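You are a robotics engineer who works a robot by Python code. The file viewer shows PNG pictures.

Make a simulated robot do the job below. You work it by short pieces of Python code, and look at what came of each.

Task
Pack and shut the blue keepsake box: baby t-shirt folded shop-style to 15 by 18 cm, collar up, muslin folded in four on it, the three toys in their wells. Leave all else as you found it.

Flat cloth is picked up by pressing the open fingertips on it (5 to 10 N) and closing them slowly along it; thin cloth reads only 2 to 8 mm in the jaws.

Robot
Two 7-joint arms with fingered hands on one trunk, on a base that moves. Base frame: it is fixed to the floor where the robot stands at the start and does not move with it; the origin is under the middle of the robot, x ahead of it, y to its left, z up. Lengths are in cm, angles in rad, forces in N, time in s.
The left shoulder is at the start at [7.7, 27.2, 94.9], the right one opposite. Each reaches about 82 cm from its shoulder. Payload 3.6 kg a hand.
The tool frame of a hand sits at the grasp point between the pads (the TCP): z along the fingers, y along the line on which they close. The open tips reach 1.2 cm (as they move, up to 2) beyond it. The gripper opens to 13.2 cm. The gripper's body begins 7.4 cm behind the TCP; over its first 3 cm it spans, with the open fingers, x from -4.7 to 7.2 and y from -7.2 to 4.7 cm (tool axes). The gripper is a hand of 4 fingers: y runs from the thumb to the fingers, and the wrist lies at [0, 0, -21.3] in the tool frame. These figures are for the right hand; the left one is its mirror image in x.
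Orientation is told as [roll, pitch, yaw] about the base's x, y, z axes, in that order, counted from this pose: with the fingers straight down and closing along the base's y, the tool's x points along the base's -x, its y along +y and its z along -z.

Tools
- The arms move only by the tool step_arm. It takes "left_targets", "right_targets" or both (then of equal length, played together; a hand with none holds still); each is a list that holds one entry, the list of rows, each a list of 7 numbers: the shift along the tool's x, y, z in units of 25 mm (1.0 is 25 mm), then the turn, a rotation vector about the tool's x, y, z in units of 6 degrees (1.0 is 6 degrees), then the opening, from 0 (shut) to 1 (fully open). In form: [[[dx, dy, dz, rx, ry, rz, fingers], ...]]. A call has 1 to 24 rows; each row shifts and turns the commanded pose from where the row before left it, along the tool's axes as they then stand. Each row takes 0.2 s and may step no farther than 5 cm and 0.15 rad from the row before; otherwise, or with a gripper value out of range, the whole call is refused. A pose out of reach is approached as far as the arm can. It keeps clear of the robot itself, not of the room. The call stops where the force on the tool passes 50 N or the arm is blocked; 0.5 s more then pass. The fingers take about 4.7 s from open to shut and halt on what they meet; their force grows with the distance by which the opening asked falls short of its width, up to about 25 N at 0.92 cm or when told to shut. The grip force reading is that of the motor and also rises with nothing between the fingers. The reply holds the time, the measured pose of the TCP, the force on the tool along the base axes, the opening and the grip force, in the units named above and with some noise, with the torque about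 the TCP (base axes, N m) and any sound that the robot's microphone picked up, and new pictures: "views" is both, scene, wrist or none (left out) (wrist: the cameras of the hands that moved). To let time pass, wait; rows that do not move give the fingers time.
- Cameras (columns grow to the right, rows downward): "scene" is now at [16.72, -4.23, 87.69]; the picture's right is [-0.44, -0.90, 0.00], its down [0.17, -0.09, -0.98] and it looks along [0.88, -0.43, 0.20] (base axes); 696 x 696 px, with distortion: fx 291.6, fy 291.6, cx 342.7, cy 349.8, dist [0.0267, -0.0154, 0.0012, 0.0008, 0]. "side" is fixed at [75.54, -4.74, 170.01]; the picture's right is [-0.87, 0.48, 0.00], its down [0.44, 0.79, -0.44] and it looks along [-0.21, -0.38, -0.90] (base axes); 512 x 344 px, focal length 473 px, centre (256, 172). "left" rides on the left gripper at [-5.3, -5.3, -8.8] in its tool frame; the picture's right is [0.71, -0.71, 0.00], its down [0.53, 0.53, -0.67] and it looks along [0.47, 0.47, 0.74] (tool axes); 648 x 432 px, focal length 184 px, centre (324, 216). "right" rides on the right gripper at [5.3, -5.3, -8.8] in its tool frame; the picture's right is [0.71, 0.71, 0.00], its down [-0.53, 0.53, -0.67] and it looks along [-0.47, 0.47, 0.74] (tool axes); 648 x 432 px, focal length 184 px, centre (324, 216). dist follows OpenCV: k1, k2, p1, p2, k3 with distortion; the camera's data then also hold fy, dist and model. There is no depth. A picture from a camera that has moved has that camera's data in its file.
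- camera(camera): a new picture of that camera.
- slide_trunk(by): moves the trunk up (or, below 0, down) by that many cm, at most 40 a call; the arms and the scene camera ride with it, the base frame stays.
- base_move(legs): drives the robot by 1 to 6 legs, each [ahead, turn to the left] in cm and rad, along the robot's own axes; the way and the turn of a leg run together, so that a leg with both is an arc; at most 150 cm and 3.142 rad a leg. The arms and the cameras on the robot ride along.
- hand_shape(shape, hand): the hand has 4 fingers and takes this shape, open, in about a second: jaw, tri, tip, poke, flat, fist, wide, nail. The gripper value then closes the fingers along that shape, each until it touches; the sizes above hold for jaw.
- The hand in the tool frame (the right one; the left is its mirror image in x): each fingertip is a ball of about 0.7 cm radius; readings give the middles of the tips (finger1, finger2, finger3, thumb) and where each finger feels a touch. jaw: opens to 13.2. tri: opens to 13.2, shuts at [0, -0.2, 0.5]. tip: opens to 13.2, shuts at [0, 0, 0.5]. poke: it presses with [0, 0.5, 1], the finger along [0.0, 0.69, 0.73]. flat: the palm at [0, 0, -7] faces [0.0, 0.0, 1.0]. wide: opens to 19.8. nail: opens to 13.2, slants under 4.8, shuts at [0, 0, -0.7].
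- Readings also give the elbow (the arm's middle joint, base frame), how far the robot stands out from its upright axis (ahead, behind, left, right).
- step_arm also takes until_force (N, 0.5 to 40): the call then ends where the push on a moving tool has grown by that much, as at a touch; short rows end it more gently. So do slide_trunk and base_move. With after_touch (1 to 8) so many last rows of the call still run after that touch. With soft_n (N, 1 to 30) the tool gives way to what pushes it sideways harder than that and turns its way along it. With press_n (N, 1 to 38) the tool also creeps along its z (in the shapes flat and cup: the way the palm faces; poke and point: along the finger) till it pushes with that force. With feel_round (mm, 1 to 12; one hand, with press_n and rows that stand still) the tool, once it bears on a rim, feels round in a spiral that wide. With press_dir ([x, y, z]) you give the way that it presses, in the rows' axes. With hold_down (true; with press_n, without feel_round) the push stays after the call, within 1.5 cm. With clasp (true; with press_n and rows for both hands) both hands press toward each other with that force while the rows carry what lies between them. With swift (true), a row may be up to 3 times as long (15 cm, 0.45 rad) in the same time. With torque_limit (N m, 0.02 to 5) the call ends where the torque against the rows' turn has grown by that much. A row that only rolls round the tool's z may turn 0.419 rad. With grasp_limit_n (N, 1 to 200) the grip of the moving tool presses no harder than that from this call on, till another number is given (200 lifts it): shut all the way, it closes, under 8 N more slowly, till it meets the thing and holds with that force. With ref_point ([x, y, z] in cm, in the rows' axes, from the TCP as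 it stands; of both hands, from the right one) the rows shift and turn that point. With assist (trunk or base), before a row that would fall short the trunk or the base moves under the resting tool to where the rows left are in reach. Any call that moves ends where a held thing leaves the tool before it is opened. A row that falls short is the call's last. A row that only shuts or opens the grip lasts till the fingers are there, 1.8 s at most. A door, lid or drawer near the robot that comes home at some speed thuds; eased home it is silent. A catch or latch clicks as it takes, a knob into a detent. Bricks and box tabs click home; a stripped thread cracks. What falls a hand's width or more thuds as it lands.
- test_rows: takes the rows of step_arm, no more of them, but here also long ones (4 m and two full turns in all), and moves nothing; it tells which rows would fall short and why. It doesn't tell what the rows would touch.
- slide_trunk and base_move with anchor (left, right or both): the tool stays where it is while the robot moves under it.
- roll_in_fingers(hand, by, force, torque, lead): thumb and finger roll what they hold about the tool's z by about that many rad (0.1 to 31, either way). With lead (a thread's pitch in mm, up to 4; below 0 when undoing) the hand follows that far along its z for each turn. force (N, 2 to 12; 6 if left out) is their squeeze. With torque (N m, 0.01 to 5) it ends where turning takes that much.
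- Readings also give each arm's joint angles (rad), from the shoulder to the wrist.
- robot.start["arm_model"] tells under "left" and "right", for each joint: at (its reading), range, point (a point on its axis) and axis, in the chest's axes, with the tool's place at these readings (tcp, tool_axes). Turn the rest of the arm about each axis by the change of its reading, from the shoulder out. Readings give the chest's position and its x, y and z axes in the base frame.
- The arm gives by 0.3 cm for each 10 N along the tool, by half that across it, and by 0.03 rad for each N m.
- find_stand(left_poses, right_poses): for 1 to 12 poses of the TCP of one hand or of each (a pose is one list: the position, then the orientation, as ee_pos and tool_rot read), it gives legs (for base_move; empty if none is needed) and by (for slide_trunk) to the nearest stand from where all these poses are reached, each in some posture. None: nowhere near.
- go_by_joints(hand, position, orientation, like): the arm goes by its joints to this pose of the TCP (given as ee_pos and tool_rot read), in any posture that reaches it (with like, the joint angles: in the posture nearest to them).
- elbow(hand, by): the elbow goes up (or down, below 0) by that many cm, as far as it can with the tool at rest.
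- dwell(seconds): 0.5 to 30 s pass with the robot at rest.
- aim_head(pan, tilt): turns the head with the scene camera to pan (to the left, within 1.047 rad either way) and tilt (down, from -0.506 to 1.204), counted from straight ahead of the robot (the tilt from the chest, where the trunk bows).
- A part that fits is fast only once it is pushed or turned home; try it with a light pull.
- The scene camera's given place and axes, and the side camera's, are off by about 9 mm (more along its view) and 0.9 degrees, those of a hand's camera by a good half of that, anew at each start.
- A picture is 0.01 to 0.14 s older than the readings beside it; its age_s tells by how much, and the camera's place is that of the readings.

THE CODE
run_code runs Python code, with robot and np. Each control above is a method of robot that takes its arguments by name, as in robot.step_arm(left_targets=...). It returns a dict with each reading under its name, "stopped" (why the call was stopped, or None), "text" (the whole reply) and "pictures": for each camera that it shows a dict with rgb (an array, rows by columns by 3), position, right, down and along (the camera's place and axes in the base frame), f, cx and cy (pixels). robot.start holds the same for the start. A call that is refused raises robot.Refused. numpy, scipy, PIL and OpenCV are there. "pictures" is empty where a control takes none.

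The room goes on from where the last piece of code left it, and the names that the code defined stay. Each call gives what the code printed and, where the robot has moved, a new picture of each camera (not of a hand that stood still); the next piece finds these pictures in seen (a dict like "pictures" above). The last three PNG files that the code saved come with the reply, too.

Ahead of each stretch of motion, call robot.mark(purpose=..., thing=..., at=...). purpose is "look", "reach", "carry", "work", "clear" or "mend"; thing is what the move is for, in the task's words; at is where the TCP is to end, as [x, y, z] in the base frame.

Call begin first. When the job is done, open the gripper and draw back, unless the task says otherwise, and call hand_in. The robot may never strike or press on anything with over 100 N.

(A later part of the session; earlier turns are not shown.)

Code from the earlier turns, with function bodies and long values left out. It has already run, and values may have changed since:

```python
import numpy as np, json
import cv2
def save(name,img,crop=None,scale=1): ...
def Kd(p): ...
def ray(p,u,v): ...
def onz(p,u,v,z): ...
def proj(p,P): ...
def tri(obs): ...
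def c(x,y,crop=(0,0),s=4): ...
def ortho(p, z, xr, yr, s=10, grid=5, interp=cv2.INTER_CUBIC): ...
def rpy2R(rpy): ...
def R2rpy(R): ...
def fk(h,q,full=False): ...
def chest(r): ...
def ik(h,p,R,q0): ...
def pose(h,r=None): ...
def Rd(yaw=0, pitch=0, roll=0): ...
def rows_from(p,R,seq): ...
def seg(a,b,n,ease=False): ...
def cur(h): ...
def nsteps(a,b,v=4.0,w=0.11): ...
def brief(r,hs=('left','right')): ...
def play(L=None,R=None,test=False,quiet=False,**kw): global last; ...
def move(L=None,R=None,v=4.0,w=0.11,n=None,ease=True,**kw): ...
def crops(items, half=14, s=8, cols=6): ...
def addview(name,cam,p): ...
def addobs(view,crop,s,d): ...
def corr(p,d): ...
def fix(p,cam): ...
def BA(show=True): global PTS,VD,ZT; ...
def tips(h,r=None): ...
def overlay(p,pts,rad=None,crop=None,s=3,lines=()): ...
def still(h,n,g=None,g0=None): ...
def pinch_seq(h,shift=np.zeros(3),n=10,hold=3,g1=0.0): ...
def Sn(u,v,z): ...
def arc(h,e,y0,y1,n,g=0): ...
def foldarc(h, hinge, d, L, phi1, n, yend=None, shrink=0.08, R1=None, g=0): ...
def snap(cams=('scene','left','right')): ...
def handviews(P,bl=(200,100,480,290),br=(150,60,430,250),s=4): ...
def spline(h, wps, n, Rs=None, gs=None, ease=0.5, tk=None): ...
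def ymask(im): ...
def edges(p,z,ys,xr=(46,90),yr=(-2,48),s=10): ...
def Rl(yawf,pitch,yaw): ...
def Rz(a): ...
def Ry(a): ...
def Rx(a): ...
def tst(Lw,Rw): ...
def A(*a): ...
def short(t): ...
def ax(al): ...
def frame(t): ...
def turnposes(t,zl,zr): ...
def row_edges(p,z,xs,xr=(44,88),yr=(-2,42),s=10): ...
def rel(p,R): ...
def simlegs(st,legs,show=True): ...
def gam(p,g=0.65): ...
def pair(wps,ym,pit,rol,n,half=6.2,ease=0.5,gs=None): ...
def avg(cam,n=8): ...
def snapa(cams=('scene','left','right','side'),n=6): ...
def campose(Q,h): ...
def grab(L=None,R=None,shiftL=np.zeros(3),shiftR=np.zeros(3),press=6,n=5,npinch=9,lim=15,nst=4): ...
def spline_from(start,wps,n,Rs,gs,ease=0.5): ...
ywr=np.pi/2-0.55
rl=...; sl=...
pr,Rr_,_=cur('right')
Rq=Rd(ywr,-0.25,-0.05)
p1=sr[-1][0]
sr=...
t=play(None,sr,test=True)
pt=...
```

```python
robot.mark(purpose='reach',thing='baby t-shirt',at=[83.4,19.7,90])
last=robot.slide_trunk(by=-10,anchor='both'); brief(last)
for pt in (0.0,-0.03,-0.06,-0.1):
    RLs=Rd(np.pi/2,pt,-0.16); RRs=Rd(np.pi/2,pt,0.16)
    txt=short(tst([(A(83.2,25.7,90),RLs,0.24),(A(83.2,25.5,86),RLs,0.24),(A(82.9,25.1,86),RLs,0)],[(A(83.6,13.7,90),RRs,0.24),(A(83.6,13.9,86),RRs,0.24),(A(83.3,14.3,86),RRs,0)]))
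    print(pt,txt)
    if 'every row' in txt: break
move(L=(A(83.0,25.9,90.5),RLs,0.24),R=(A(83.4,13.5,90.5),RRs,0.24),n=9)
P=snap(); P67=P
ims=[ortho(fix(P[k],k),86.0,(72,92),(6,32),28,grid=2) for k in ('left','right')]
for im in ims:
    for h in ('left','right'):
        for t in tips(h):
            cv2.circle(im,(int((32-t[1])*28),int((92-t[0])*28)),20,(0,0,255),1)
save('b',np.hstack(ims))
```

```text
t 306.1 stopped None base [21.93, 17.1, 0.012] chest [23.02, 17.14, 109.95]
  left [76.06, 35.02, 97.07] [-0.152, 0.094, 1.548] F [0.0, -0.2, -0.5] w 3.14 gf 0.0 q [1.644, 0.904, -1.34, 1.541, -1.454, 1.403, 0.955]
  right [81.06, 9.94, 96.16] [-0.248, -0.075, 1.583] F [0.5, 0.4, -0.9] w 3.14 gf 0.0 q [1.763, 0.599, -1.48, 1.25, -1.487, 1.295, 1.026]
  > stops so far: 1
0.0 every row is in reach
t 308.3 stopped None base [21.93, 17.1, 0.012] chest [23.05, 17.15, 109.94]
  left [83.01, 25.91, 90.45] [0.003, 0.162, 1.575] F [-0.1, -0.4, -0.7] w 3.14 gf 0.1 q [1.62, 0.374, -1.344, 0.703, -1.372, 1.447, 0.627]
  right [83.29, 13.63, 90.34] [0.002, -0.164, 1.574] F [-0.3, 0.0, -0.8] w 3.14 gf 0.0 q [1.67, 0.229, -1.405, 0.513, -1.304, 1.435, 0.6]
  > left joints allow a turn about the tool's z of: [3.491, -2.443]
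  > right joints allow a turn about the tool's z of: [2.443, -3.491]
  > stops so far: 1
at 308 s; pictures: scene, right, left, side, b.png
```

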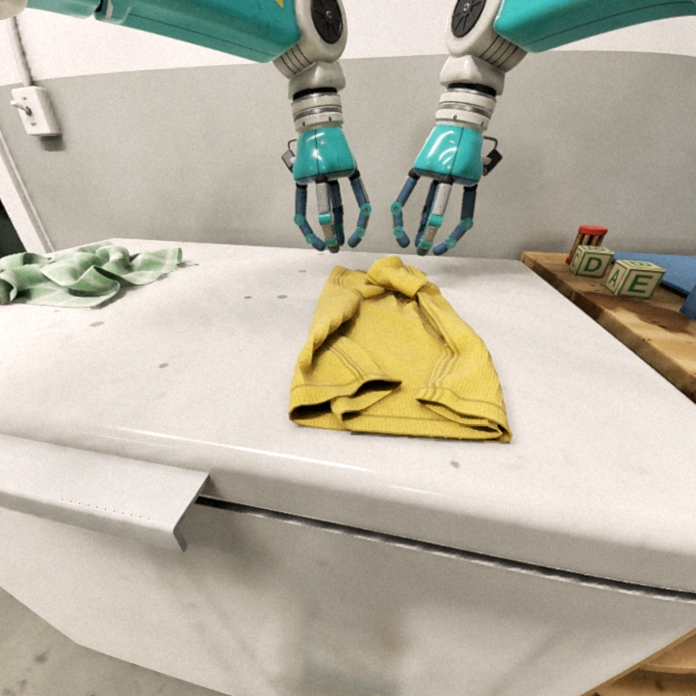

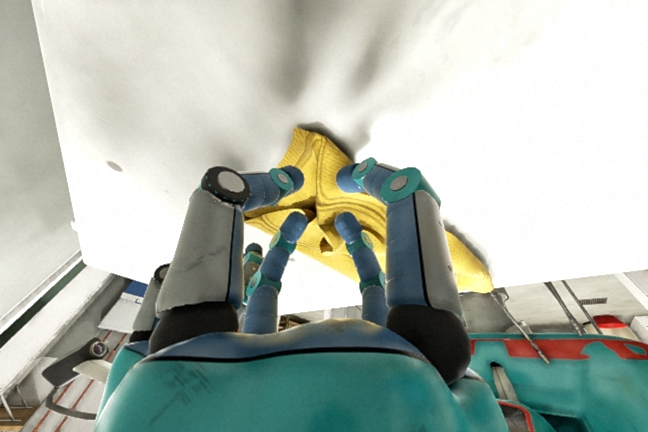

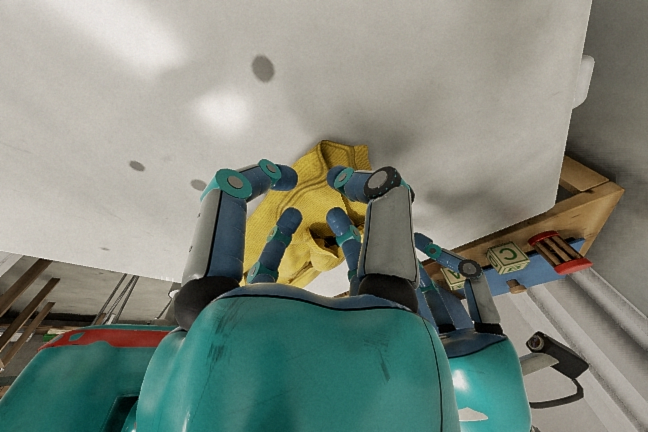

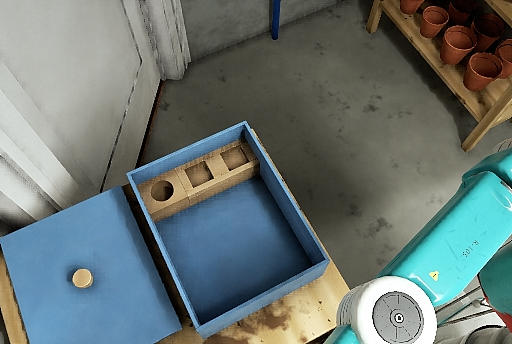

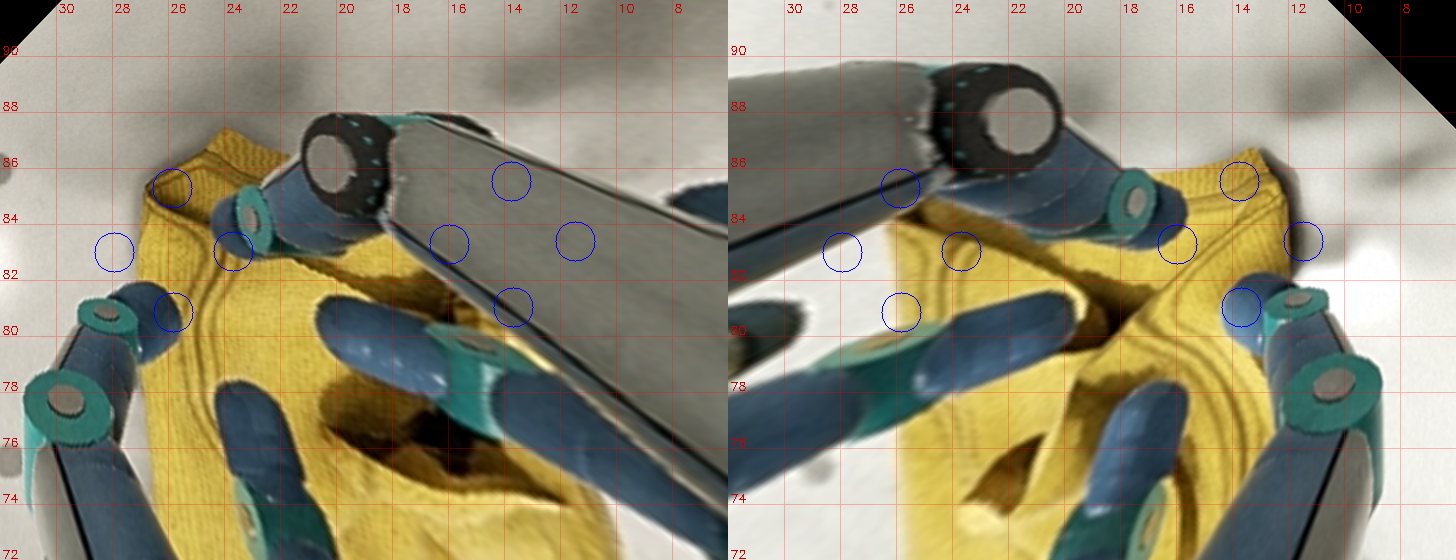

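```python
for pt in (0.0,-0.03,-0.06,-0.1):
    RLs=Rd(np.pi/2,pt,-0.16); RRs=Rd(np.pi/2,pt,0.16)
    txt=short(tst([(A(84.1,25.7,86),RLs,0.24),(A(83.8,25.2,85.8),RLs,0)],[(A(84.3,13.4,86),RRs,0.24),(A(84.0,13.9,85.7),RRs,0)]))
    print(pt,txt)
    if 'every row' in txt: break
robot.mark(purpose='reach',thing='baby t-shirt',at=[84.1,19.6,86.3])
grab((A(84.05,25.75,86.9),RLs,0.24),(A(84.25,13.35,86.8),RRs,0.24),A(-0.3,-0.5,0),A(-0.3,0.5,0),nst=5)
P=snap(); P68=P
save('a',P['scene'],(260,170,540,460),4)
save('b',handviews(P,(200,100,450,290),(200,100,450,290),4))
```

```text
0.0 right hand would fall short: row 1 (row 1: the arm is stretched; short by 0.7 cm and 0.0 rad; the last pose is in reach with the trunk moved by -5.0 cm)
-0.03 every row is in reach
t 311.2 stopped None base [21.93, 17.1, 0.012] chest [22.9, 17.15, 109.97]
  left [84.04, 25.62, 86.37] [-0.026, 0.157, 1.569] F [-1.5, 0.3, 5.8] w 3.16 gf 0.1 q [1.571, 0.295, -1.365, 0.586, -1.4, 1.372, 0.56]
  right [84.32, 13.4, 86.21] [-0.031, -0.159, 1.579] F [-0.3, -0.7, 5.4] w 3.12 gf 0.1 q [1.618, 0.134, -1.421, 0.346, -1.328, 1.368, 0.503]
  > left_mean force: [-0.85, 0.26, 3.2]
  > left_touch: [[-2.12, 0.36, 1.2], -, -, -]
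  > right_mean force: [-0.27, -0.55, 2.64]
  > right_touch: [[2.09, 0.43, 1.19], -, -, -]
  > left joints allow a turn about the tool's z of: [3.491, -2.443]
  > right joints allow a turn about the tool's z of: [2.618, -3.491]
  > stops so far: 1
t 315.3 stopped None base [21.93, 17.1, 0.012] chest [22.92, 17.16, 109.97]
  left [83.88, 25.14, 86.01] [-0.031, 0.157, 1.569] F [0.2, 1.5, 6.0] w 1.56 gf 15.3 q [1.567, 0.293, -1.368, 0.604, -1.407, 1.36, 0.581]
  right [84.15, 13.97, 85.78] [-0.035, -0.161, 1.581] F [0.8, -1.5, 5.6] w 1.68 gf 15.3 q [1.613, 0.131, -1.424, 0.361, -1.332, 1.353, 0.518]
  > left_mean force: [0.41, 1.39, 6.13]
  > right_mean force: [0.65, -1.34, 5.69]
  > left joints allow a turn about the tool's z of: [3.491, -2.443]
  > right joints allow a turn about the tool's z of: [2.618, -3.491]
  > stops so far: 1
[[-0.82, -0.08, 0.35], [0.01, 0.89, 0.06], [0.89, -0.04, 0.32], [0.05, -1.02, 0.25]] [[0.8, 0.04, 0.22], [0.01, 0.83, 0.11], [-0.8, -0.06, 0.08], [0.02, -0.98, 0.26]]
at 315 s; pictures: scene, right, left, side, a.png, b.png
```

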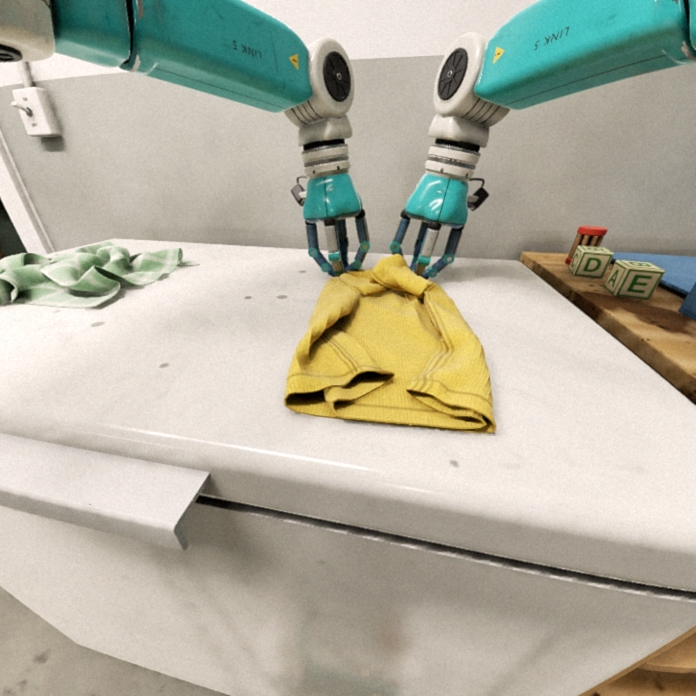

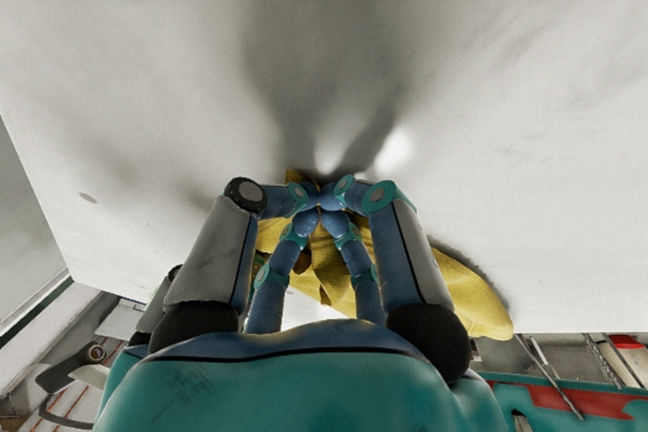

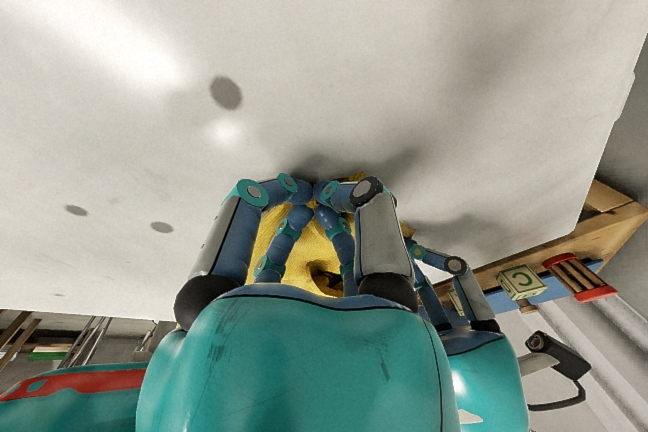

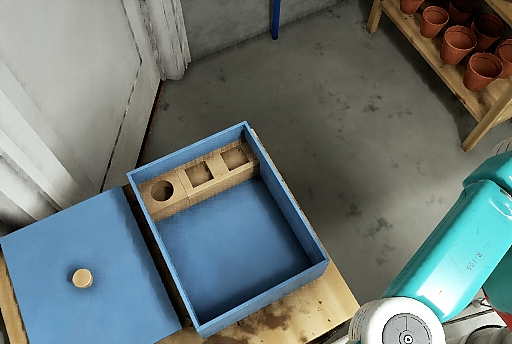

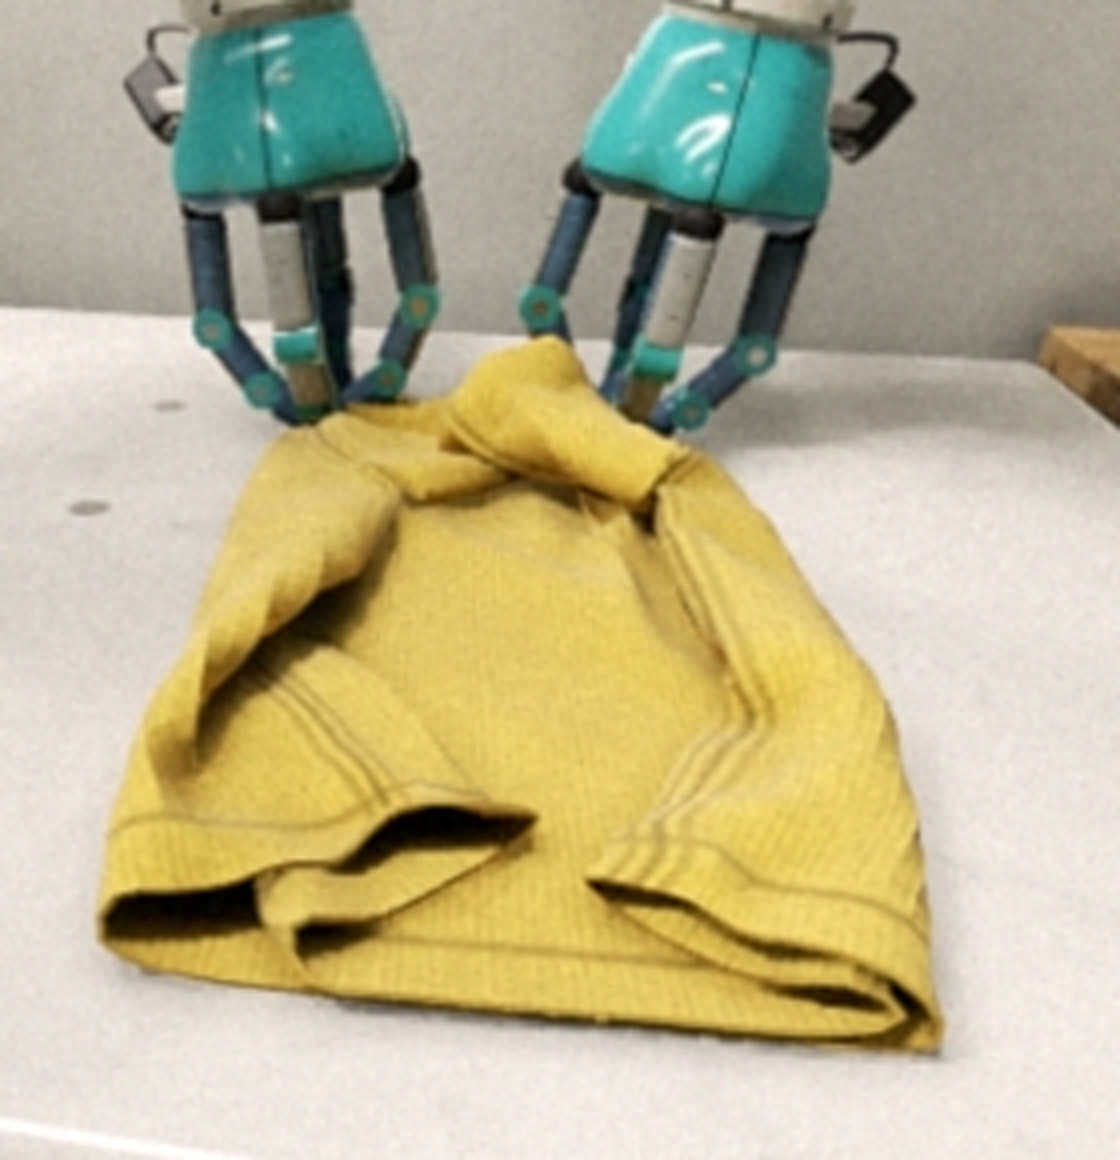

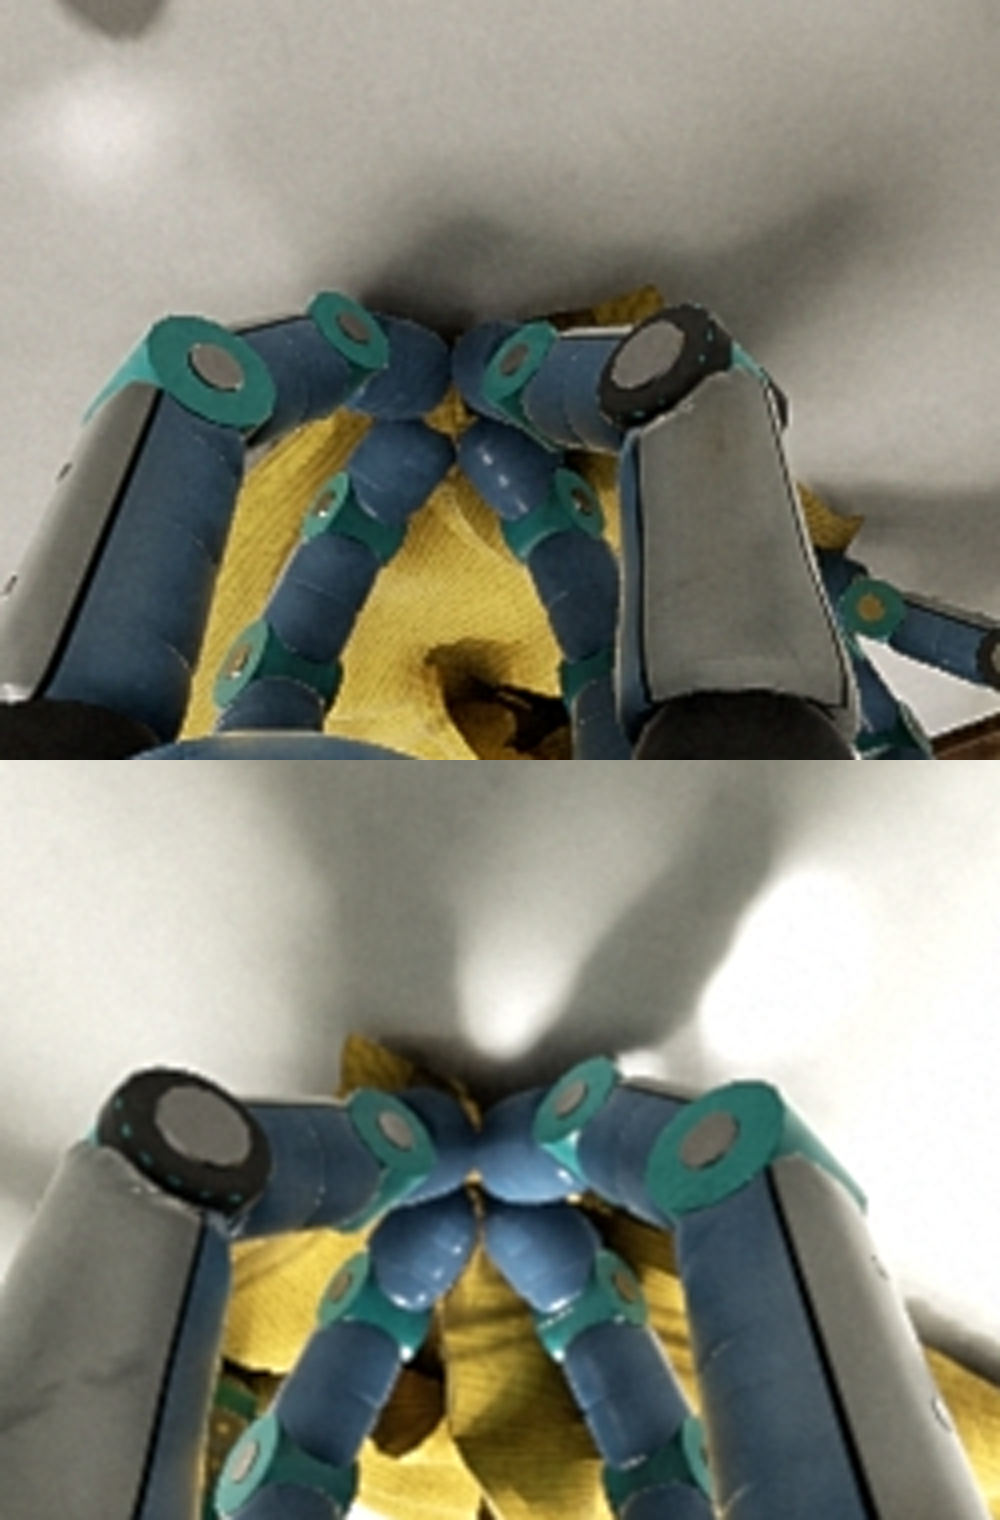

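```python
robot.mark(purpose='work',thing='baby t-shirt',at=[83.5,19.3,90.5])
move(L=(A(83.4,24.9,90.5),Rd(np.pi/2,-0.08,-0.16),0),R=(A(83.6,13.7,90.4),Rd(np.pi/2,-0.08,0.16),0),n=5)
print(last['left_fingertips'],last['right_fingertips'])
P=snap(); P69=P
save('a',P['scene'],(260,170,540,460),4)
save('b',handviews(P,(200,100,450,290),(200,100,450,290),4))
```

```text
t 316.7 stopped None base [21.93, 17.1, 0.012] chest [23.06, 17.16, 109.96]
  left [83.35, 24.84, 90.14] [-0.075, 0.162, 1.555] F [-0.2, -0.2, -0.9] w 1.36 gf 6.6 q [1.616, 0.401, -1.361, 0.812, -1.415, 1.361, 0.695]
  right [83.59, 13.83, 90.09] [-0.075, -0.159, 1.581] F [0.0, 0.0, -1.1] w 1.34 gf 6.9 q [1.663, 0.304, -1.431, 0.696, -1.351, 1.34, 0.707]
  > left joints allow a turn about the tool's z of: [3.665, -2.269]
  > right joints allow a turn about the tool's z of: [2.269, -3.665]
  > stops so far: 1
[[-0.96, 0.05, 0.42], [-0.01, 0.87, 0.33], [1.08, -0.04, 0.44], [0.05, -1.01, 0.42]] [[0.85, -0.03, 0.3], [0.0, 0.91, 0.17], [-0.88, 0.04, 0.22], [-0.03, -1.0, 0.36]]
at 317 s; pictures: scene, right, left, side, a.png, b.png
```

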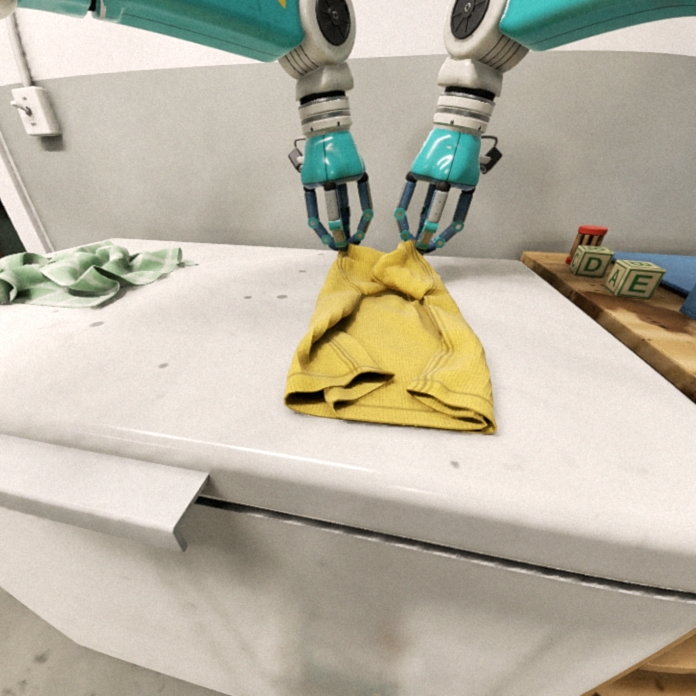

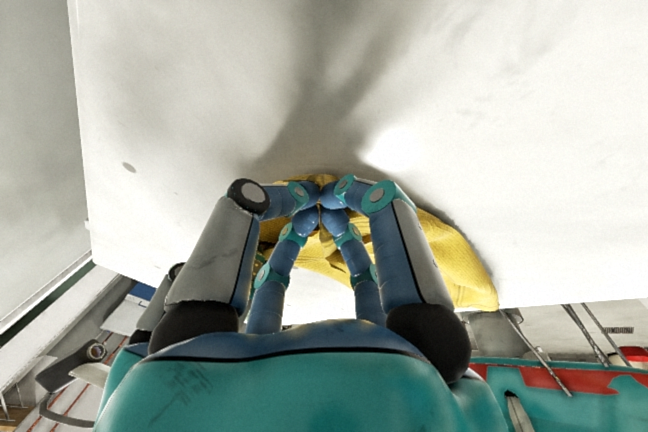

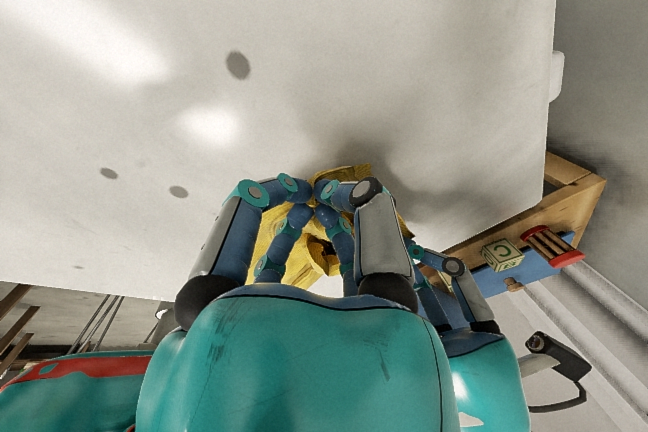

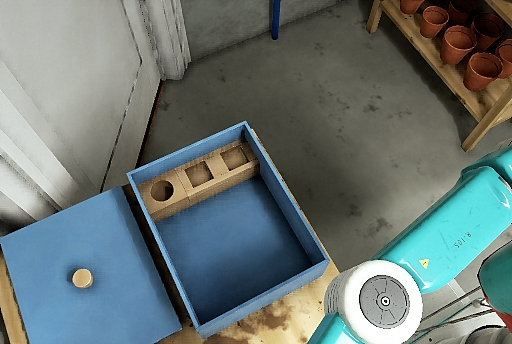

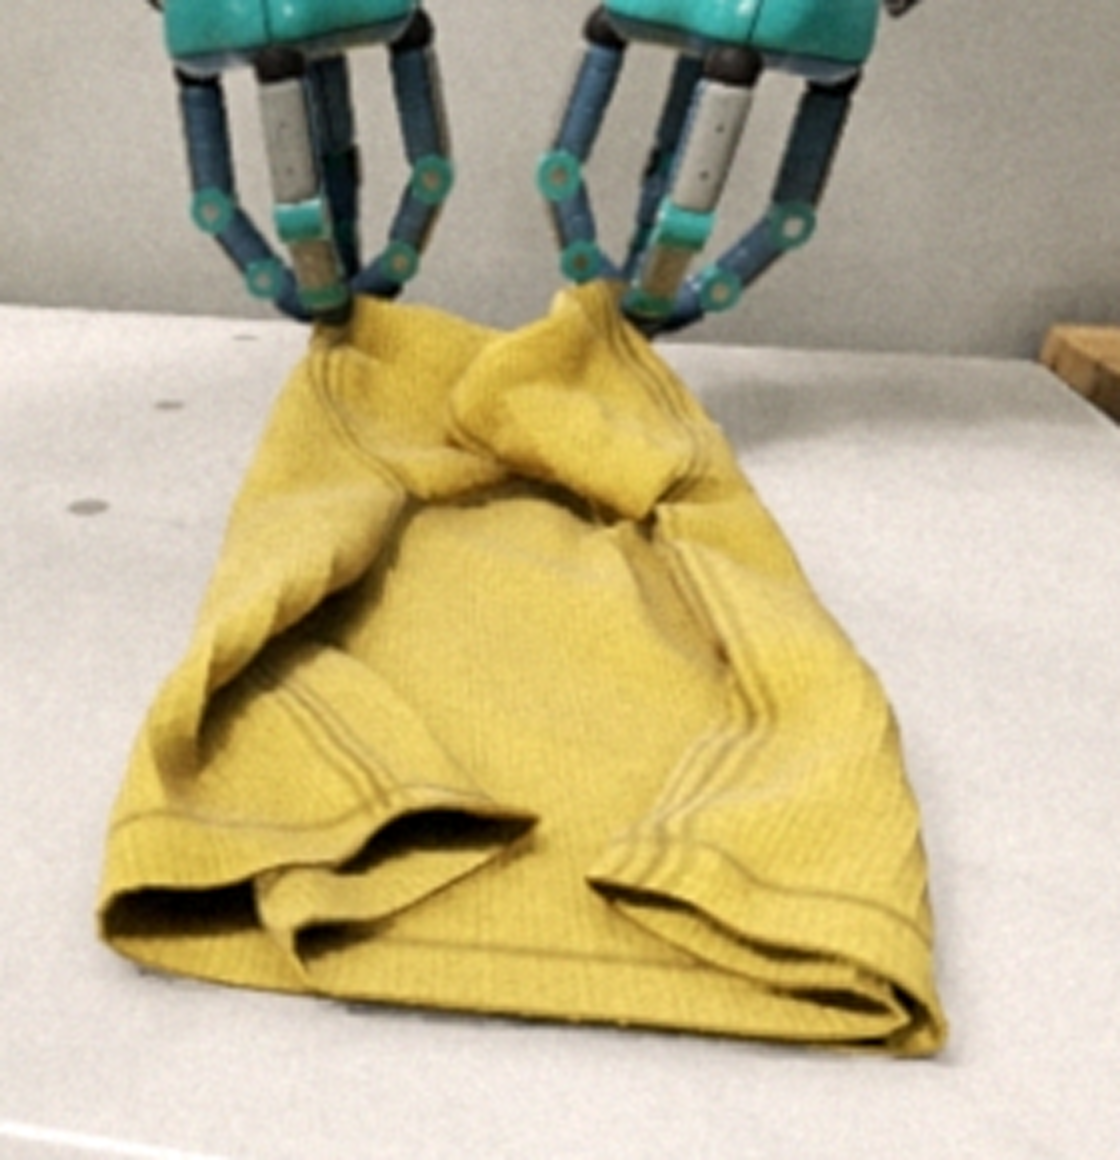

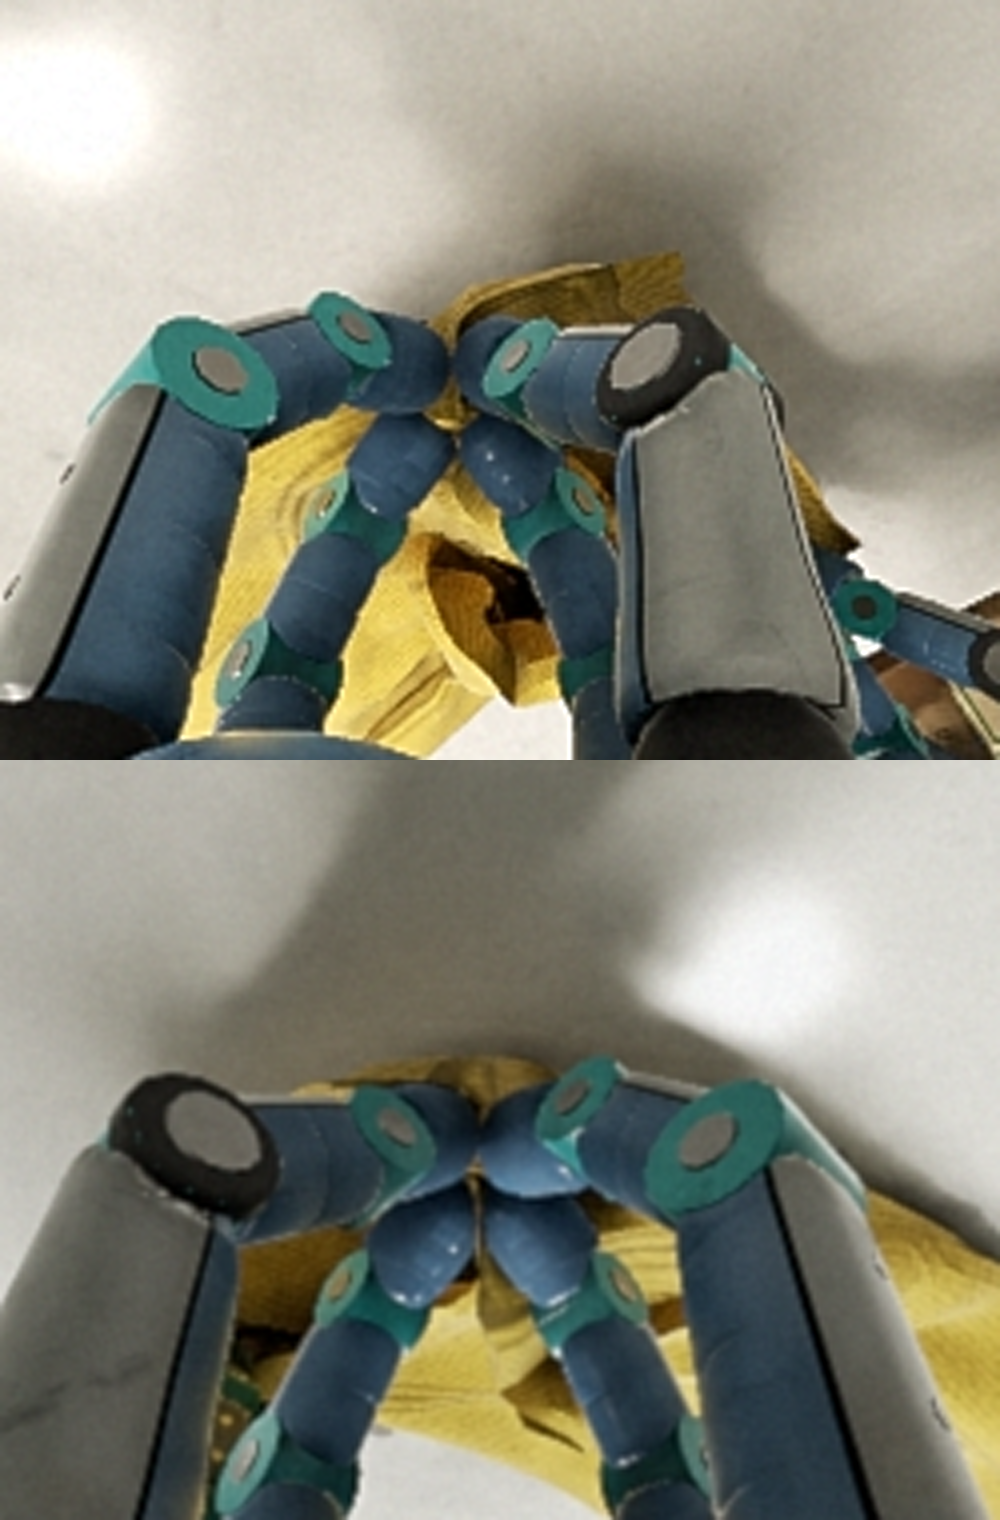

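```python
F={k:fix(P[k],k) for k in P}
hl=onz(F['scene'],287,407,85.5); hr=onz(F['scene'],496,433,85.2); print(hl,hr)
ym=(hl[1]+hr[1])/2; xh=(hl[0]+hr[0])/2
robot.mark(purpose='work',thing='baby t-shirt',at=[xh+3,ym,90.3])
W=[(81,95.5),(75.5,99.3),(68.5,99.8),(62,96.5),(58,92.5),(xh+3.0,90.3)]
yms=[19.2,19.0,18.6,18.1,17.8,ym]
for pe in (-0.45,-0.38,-0.3,-0.2):
    pit=[-0.15,-0.22,-0.3,pe*0.9,pe,pe]
    sl=spline('left',[A(w[0]-0.15,y+5.55,w[1]) for w,y in zip(W,yms)],18,Rs=[Rd(np.pi/2,p,-0.2) for p in pit])
    sr=spline('right',[A(w[0]+0.15,y-5.55,w[1]) for w,y in zip(W,yms)],18,Rs=[Rd(np.pi/2,p,0.2) for p in pit])
    t=play(sl,sr,test=True)
    if 'every row is in reach' in t['text']: break
print(pe)
if 'every row is in reach' in t['text']:
    play(sl,sr)
    P=snap(); P70=P
    save('a',P['scene'],(230,230,560,480),4)
    save('b',handviews(P,(200,40,480,300),(150,40,430,300),3.5))
```

```text
[53.53 23.88 85.5 ] [53.84 10.73 85.2 ]
every row is in reach
left fingertips at the last pose, as now bent (base frame): [[56.8, 23.8, 89.6], [55.9, 22.9, 89.5], [56.6, 21.9, 90.0], [57.6, 22.8, 90.3]]
right fingertips at the last pose, as now bent (base frame): [[57.0, 11.0, 89.7], [56.1, 11.8, 89.5], [56.8, 12.7, 90.1], [57.9, 11.9, 90.2]]
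-0.45
t 320.9 stopped None base [21.93, 17.1, 0.012] chest [23.04, 17.14, 109.77]
  left [56.55, 22.86, 90.2] [-0.462, 0.182, 1.484] F [-0.3, -0.1, -1.5] w 1.34 gf 6.3 q [1.646, 0.71, -1.482, 2.4, -2.114, 1.375, 2.068]
  right [56.75, 11.75, 90.09] [-0.456, -0.173, 1.656] F [0.7, 0.9, -0.9] w 1.0 gf 6.3 q [1.745, 0.719, -1.578, 2.4, -2.093, 1.299, 2.136]
  > left joints allow a turn about the tool's z of: [6.283, -1.396]
  > right joints allow a turn about the tool's z of: [1.396, -6.283]
  > stops so far: 1
at 321 s; pictures: scene, right, left, side, a.png, b.png
```

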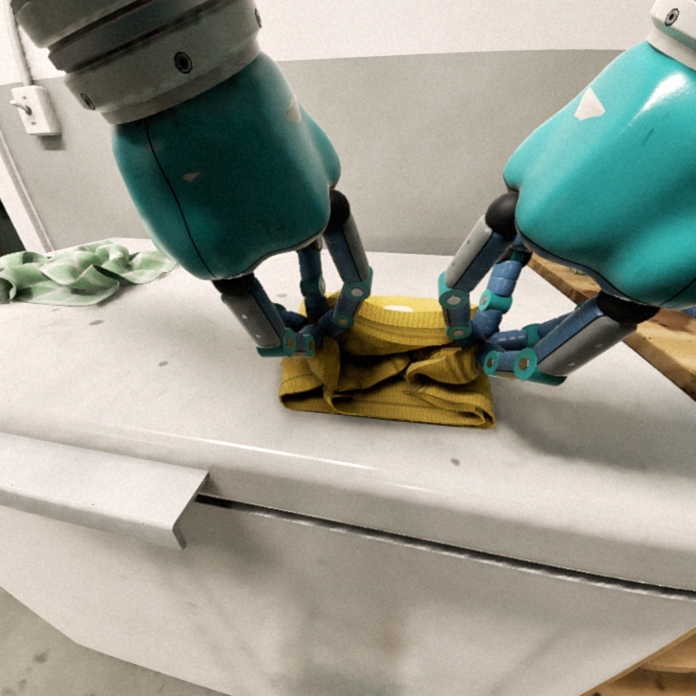

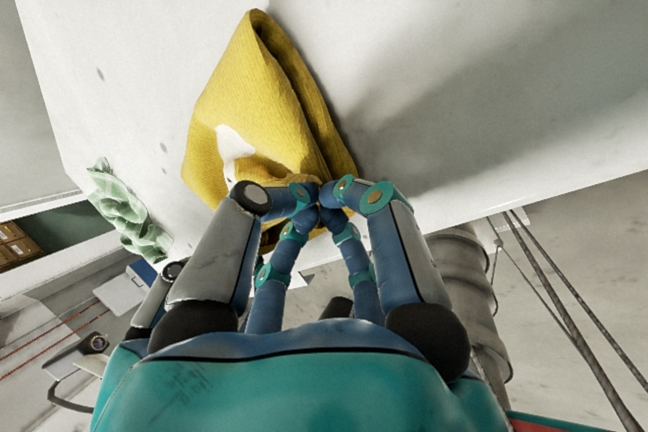

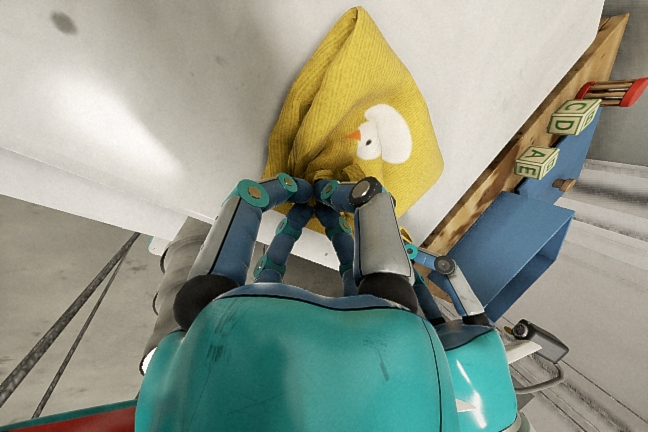

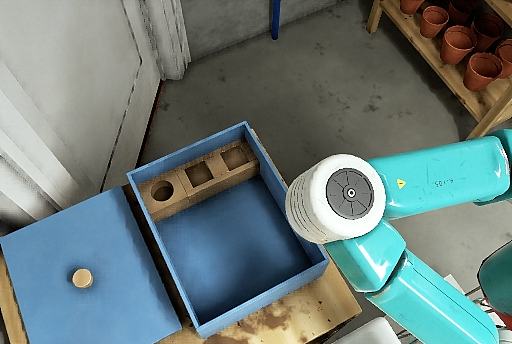

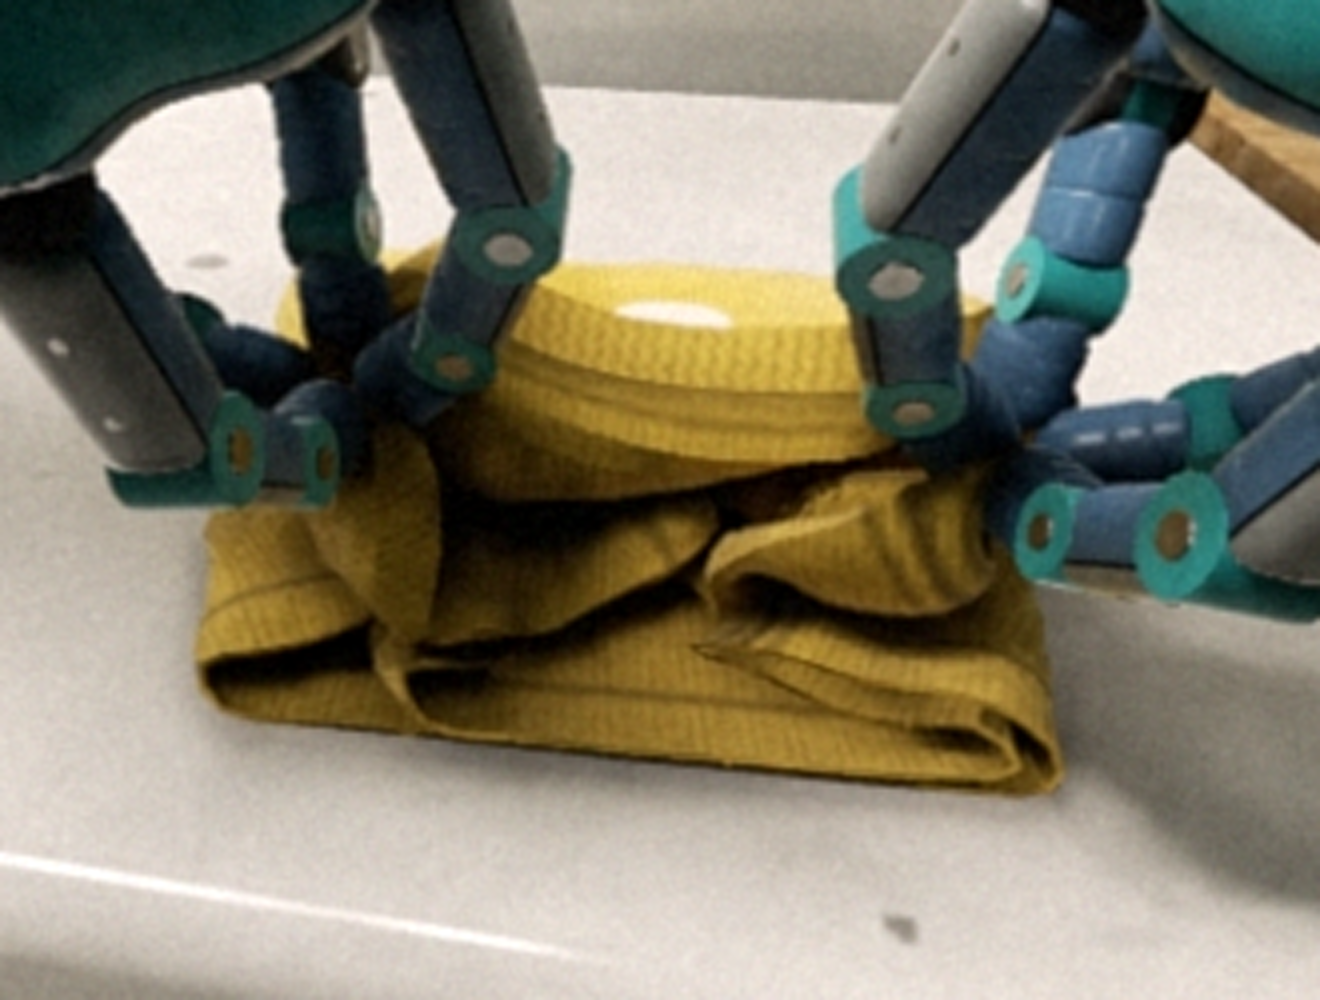

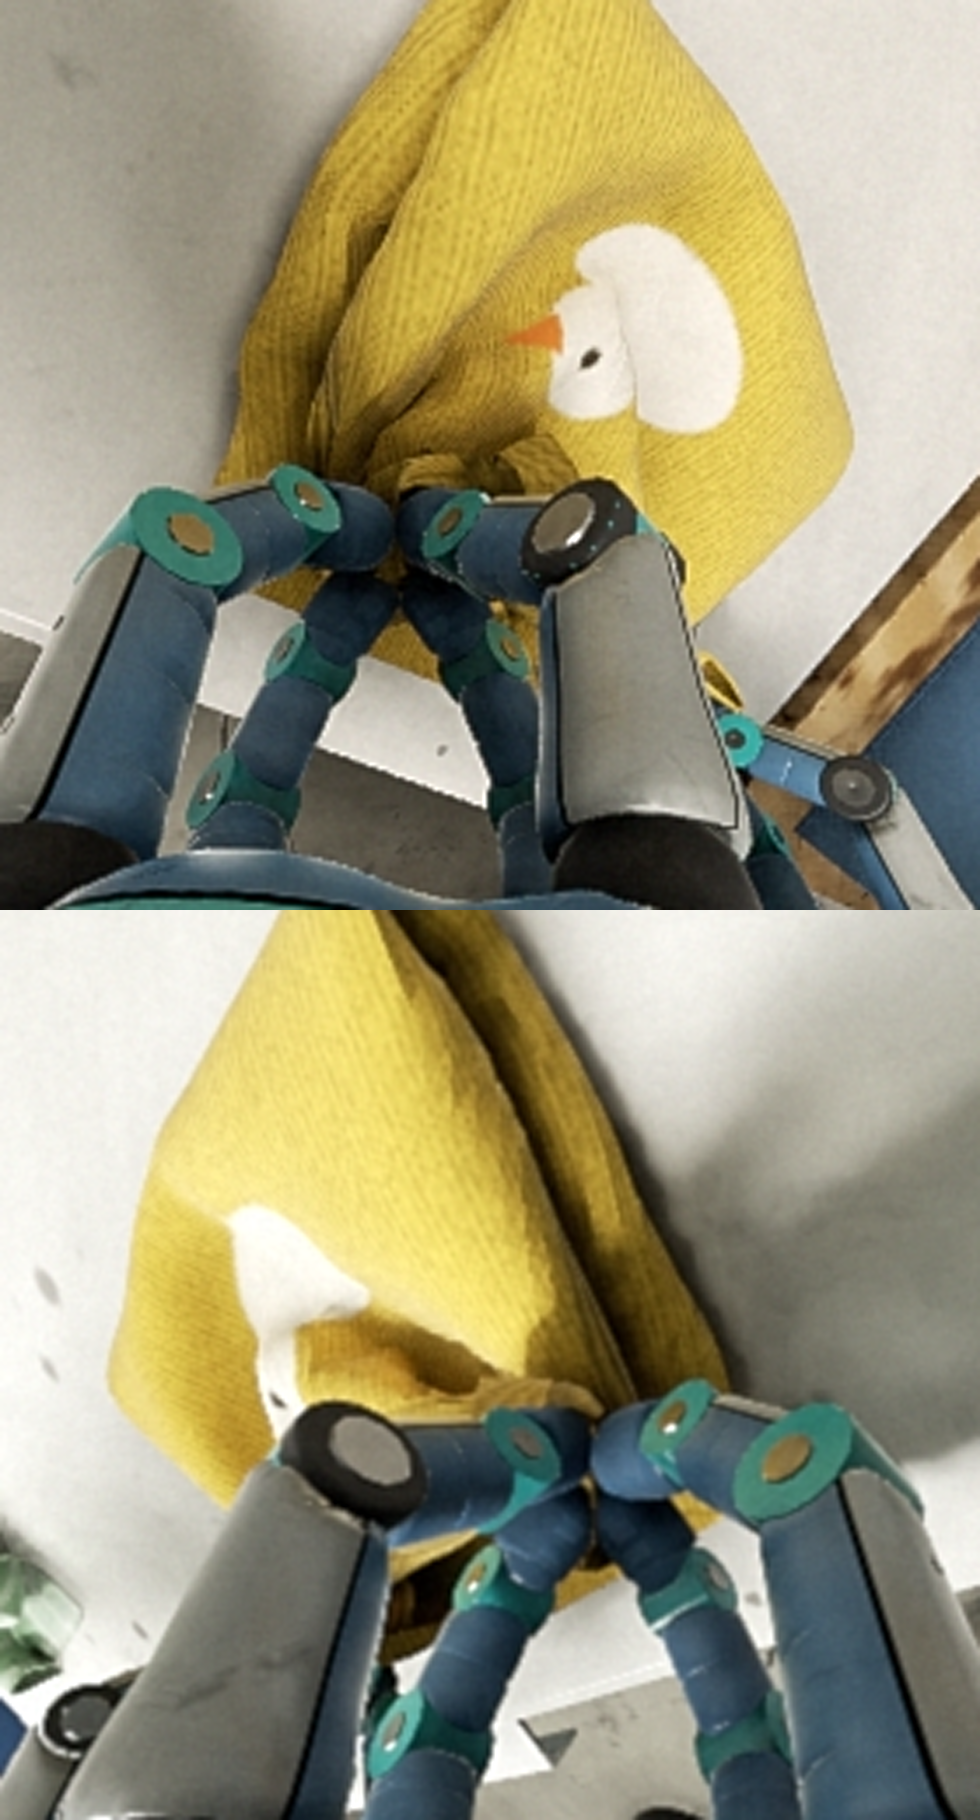

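```python
F={k:fix(P[k],k) for k in P}
save('a',np.hstack([ortho(F[k],86.2,(50,76),(4,30),24,grid=2) for k in ('left','right')]))
print(onz(F['scene'],281,398,85.8),onz(F['scene'],495,426,85.3))
```

```text
[53.79 24.33 85.8 ] [54.12 10.77 85.3 ]
at 321 s; pictures: a.png
```

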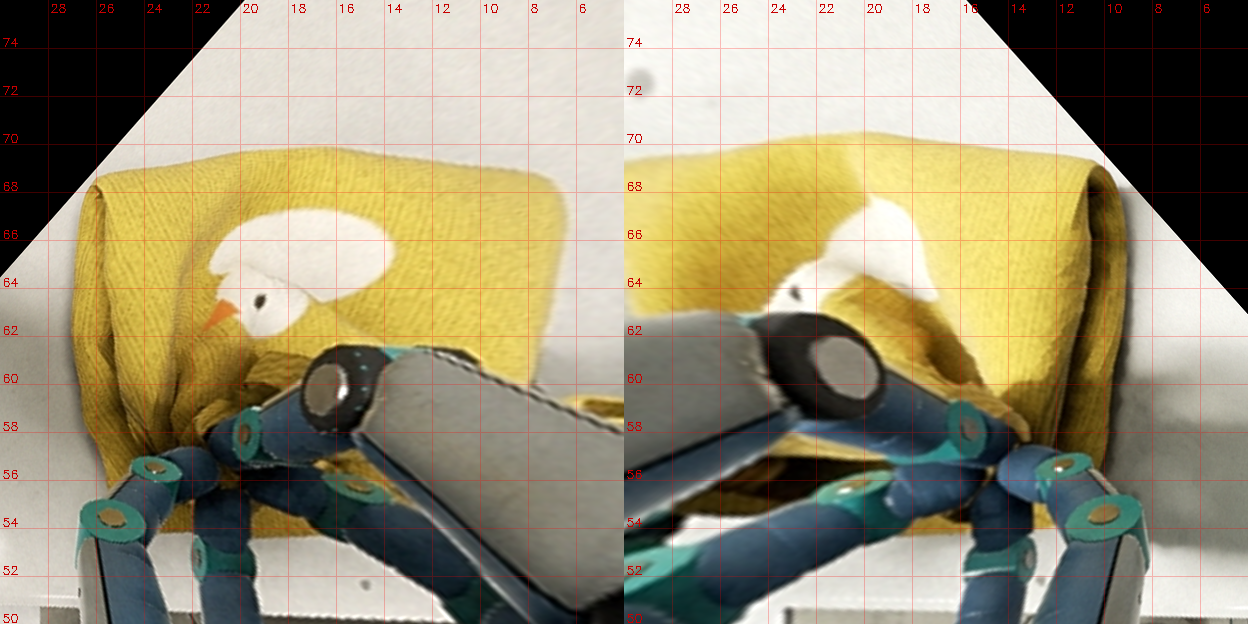

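```python
robot.mark(purpose='work',thing='baby t-shirt',at=[51.5,17.3,89.2])
out=[]
for h,sg in (('left',1),('right',-1)):
    p,R,_=cur(h); s=[]
    for dx,dz,pt,g in ((-0.3,0,-0.42,0.14),(-0.9,-0.1,-0.36,0.2),(-1.6,-0.3,-0.28,0.22),(-2.4,-0.5,-0.2,0.22),(-3.2,-0.7,-0.12,0.22),(-4.0,-0.85,-0.05,0.22),(-4.7,-0.9,0.0,0.22),(-5.2,-0.9,0.03,0.22)):
        s.append((p+A(dx,sg*min(0.5,-dx*0.2),dz),Rd(np.pi/2,pt,-sg*0.2),g))
    out.append(s)
t=play(*out,test=True)
if 'every row is in reach' in t['text']:
    play(*out)
    P=snap(); P71=P
    save('a',P['scene'],(230,230,560,480),4)
    save('b',np.vstack([P['left']['rgb'],P['right']['rgb']]),None,1.6)
```

```text
every row is in reach
left fingertips at the last pose, as now bent (base frame): [[51.3, 24.3, 88.7], [50.4, 23.4, 89.0], [51.3, 22.4, 89.1], [52.3, 23.3, 88.8]]
right fingertips at the last pose, as now bent (base frame): [[51.6, 10.5, 88.7], [50.8, 11.3, 88.9], [51.6, 12.1, 89.1], [52.6, 11.4, 88.8]]
t 323.0 stopped None base [21.93, 17.1, 0.012] chest [23.03, 17.14, 109.78]
  left [51.37, 23.42, 89.32] [0.03, 0.196, 1.577] F [0.0, -0.2, -0.7] w 2.88 gf 0.0 q [1.58, 0.768, -1.388, 2.274, -1.585, 1.234, 1.822]
  right [51.59, 11.24, 89.21] [0.028, -0.206, 1.566] F [-0.4, 0.1, -0.7] w 2.98 gf 0.1 q [1.672, 0.798, -1.494, 2.29, -1.569, 1.121, 1.843]
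  > left joints allow a turn about the tool's z of: [4.712, -1.047]
  > right joints allow a turn about the tool's z of: [1.047, -4.712]
  > stops so far: 1
at 323 s; pictures: scene, right, left, side, a.png, b.png
```

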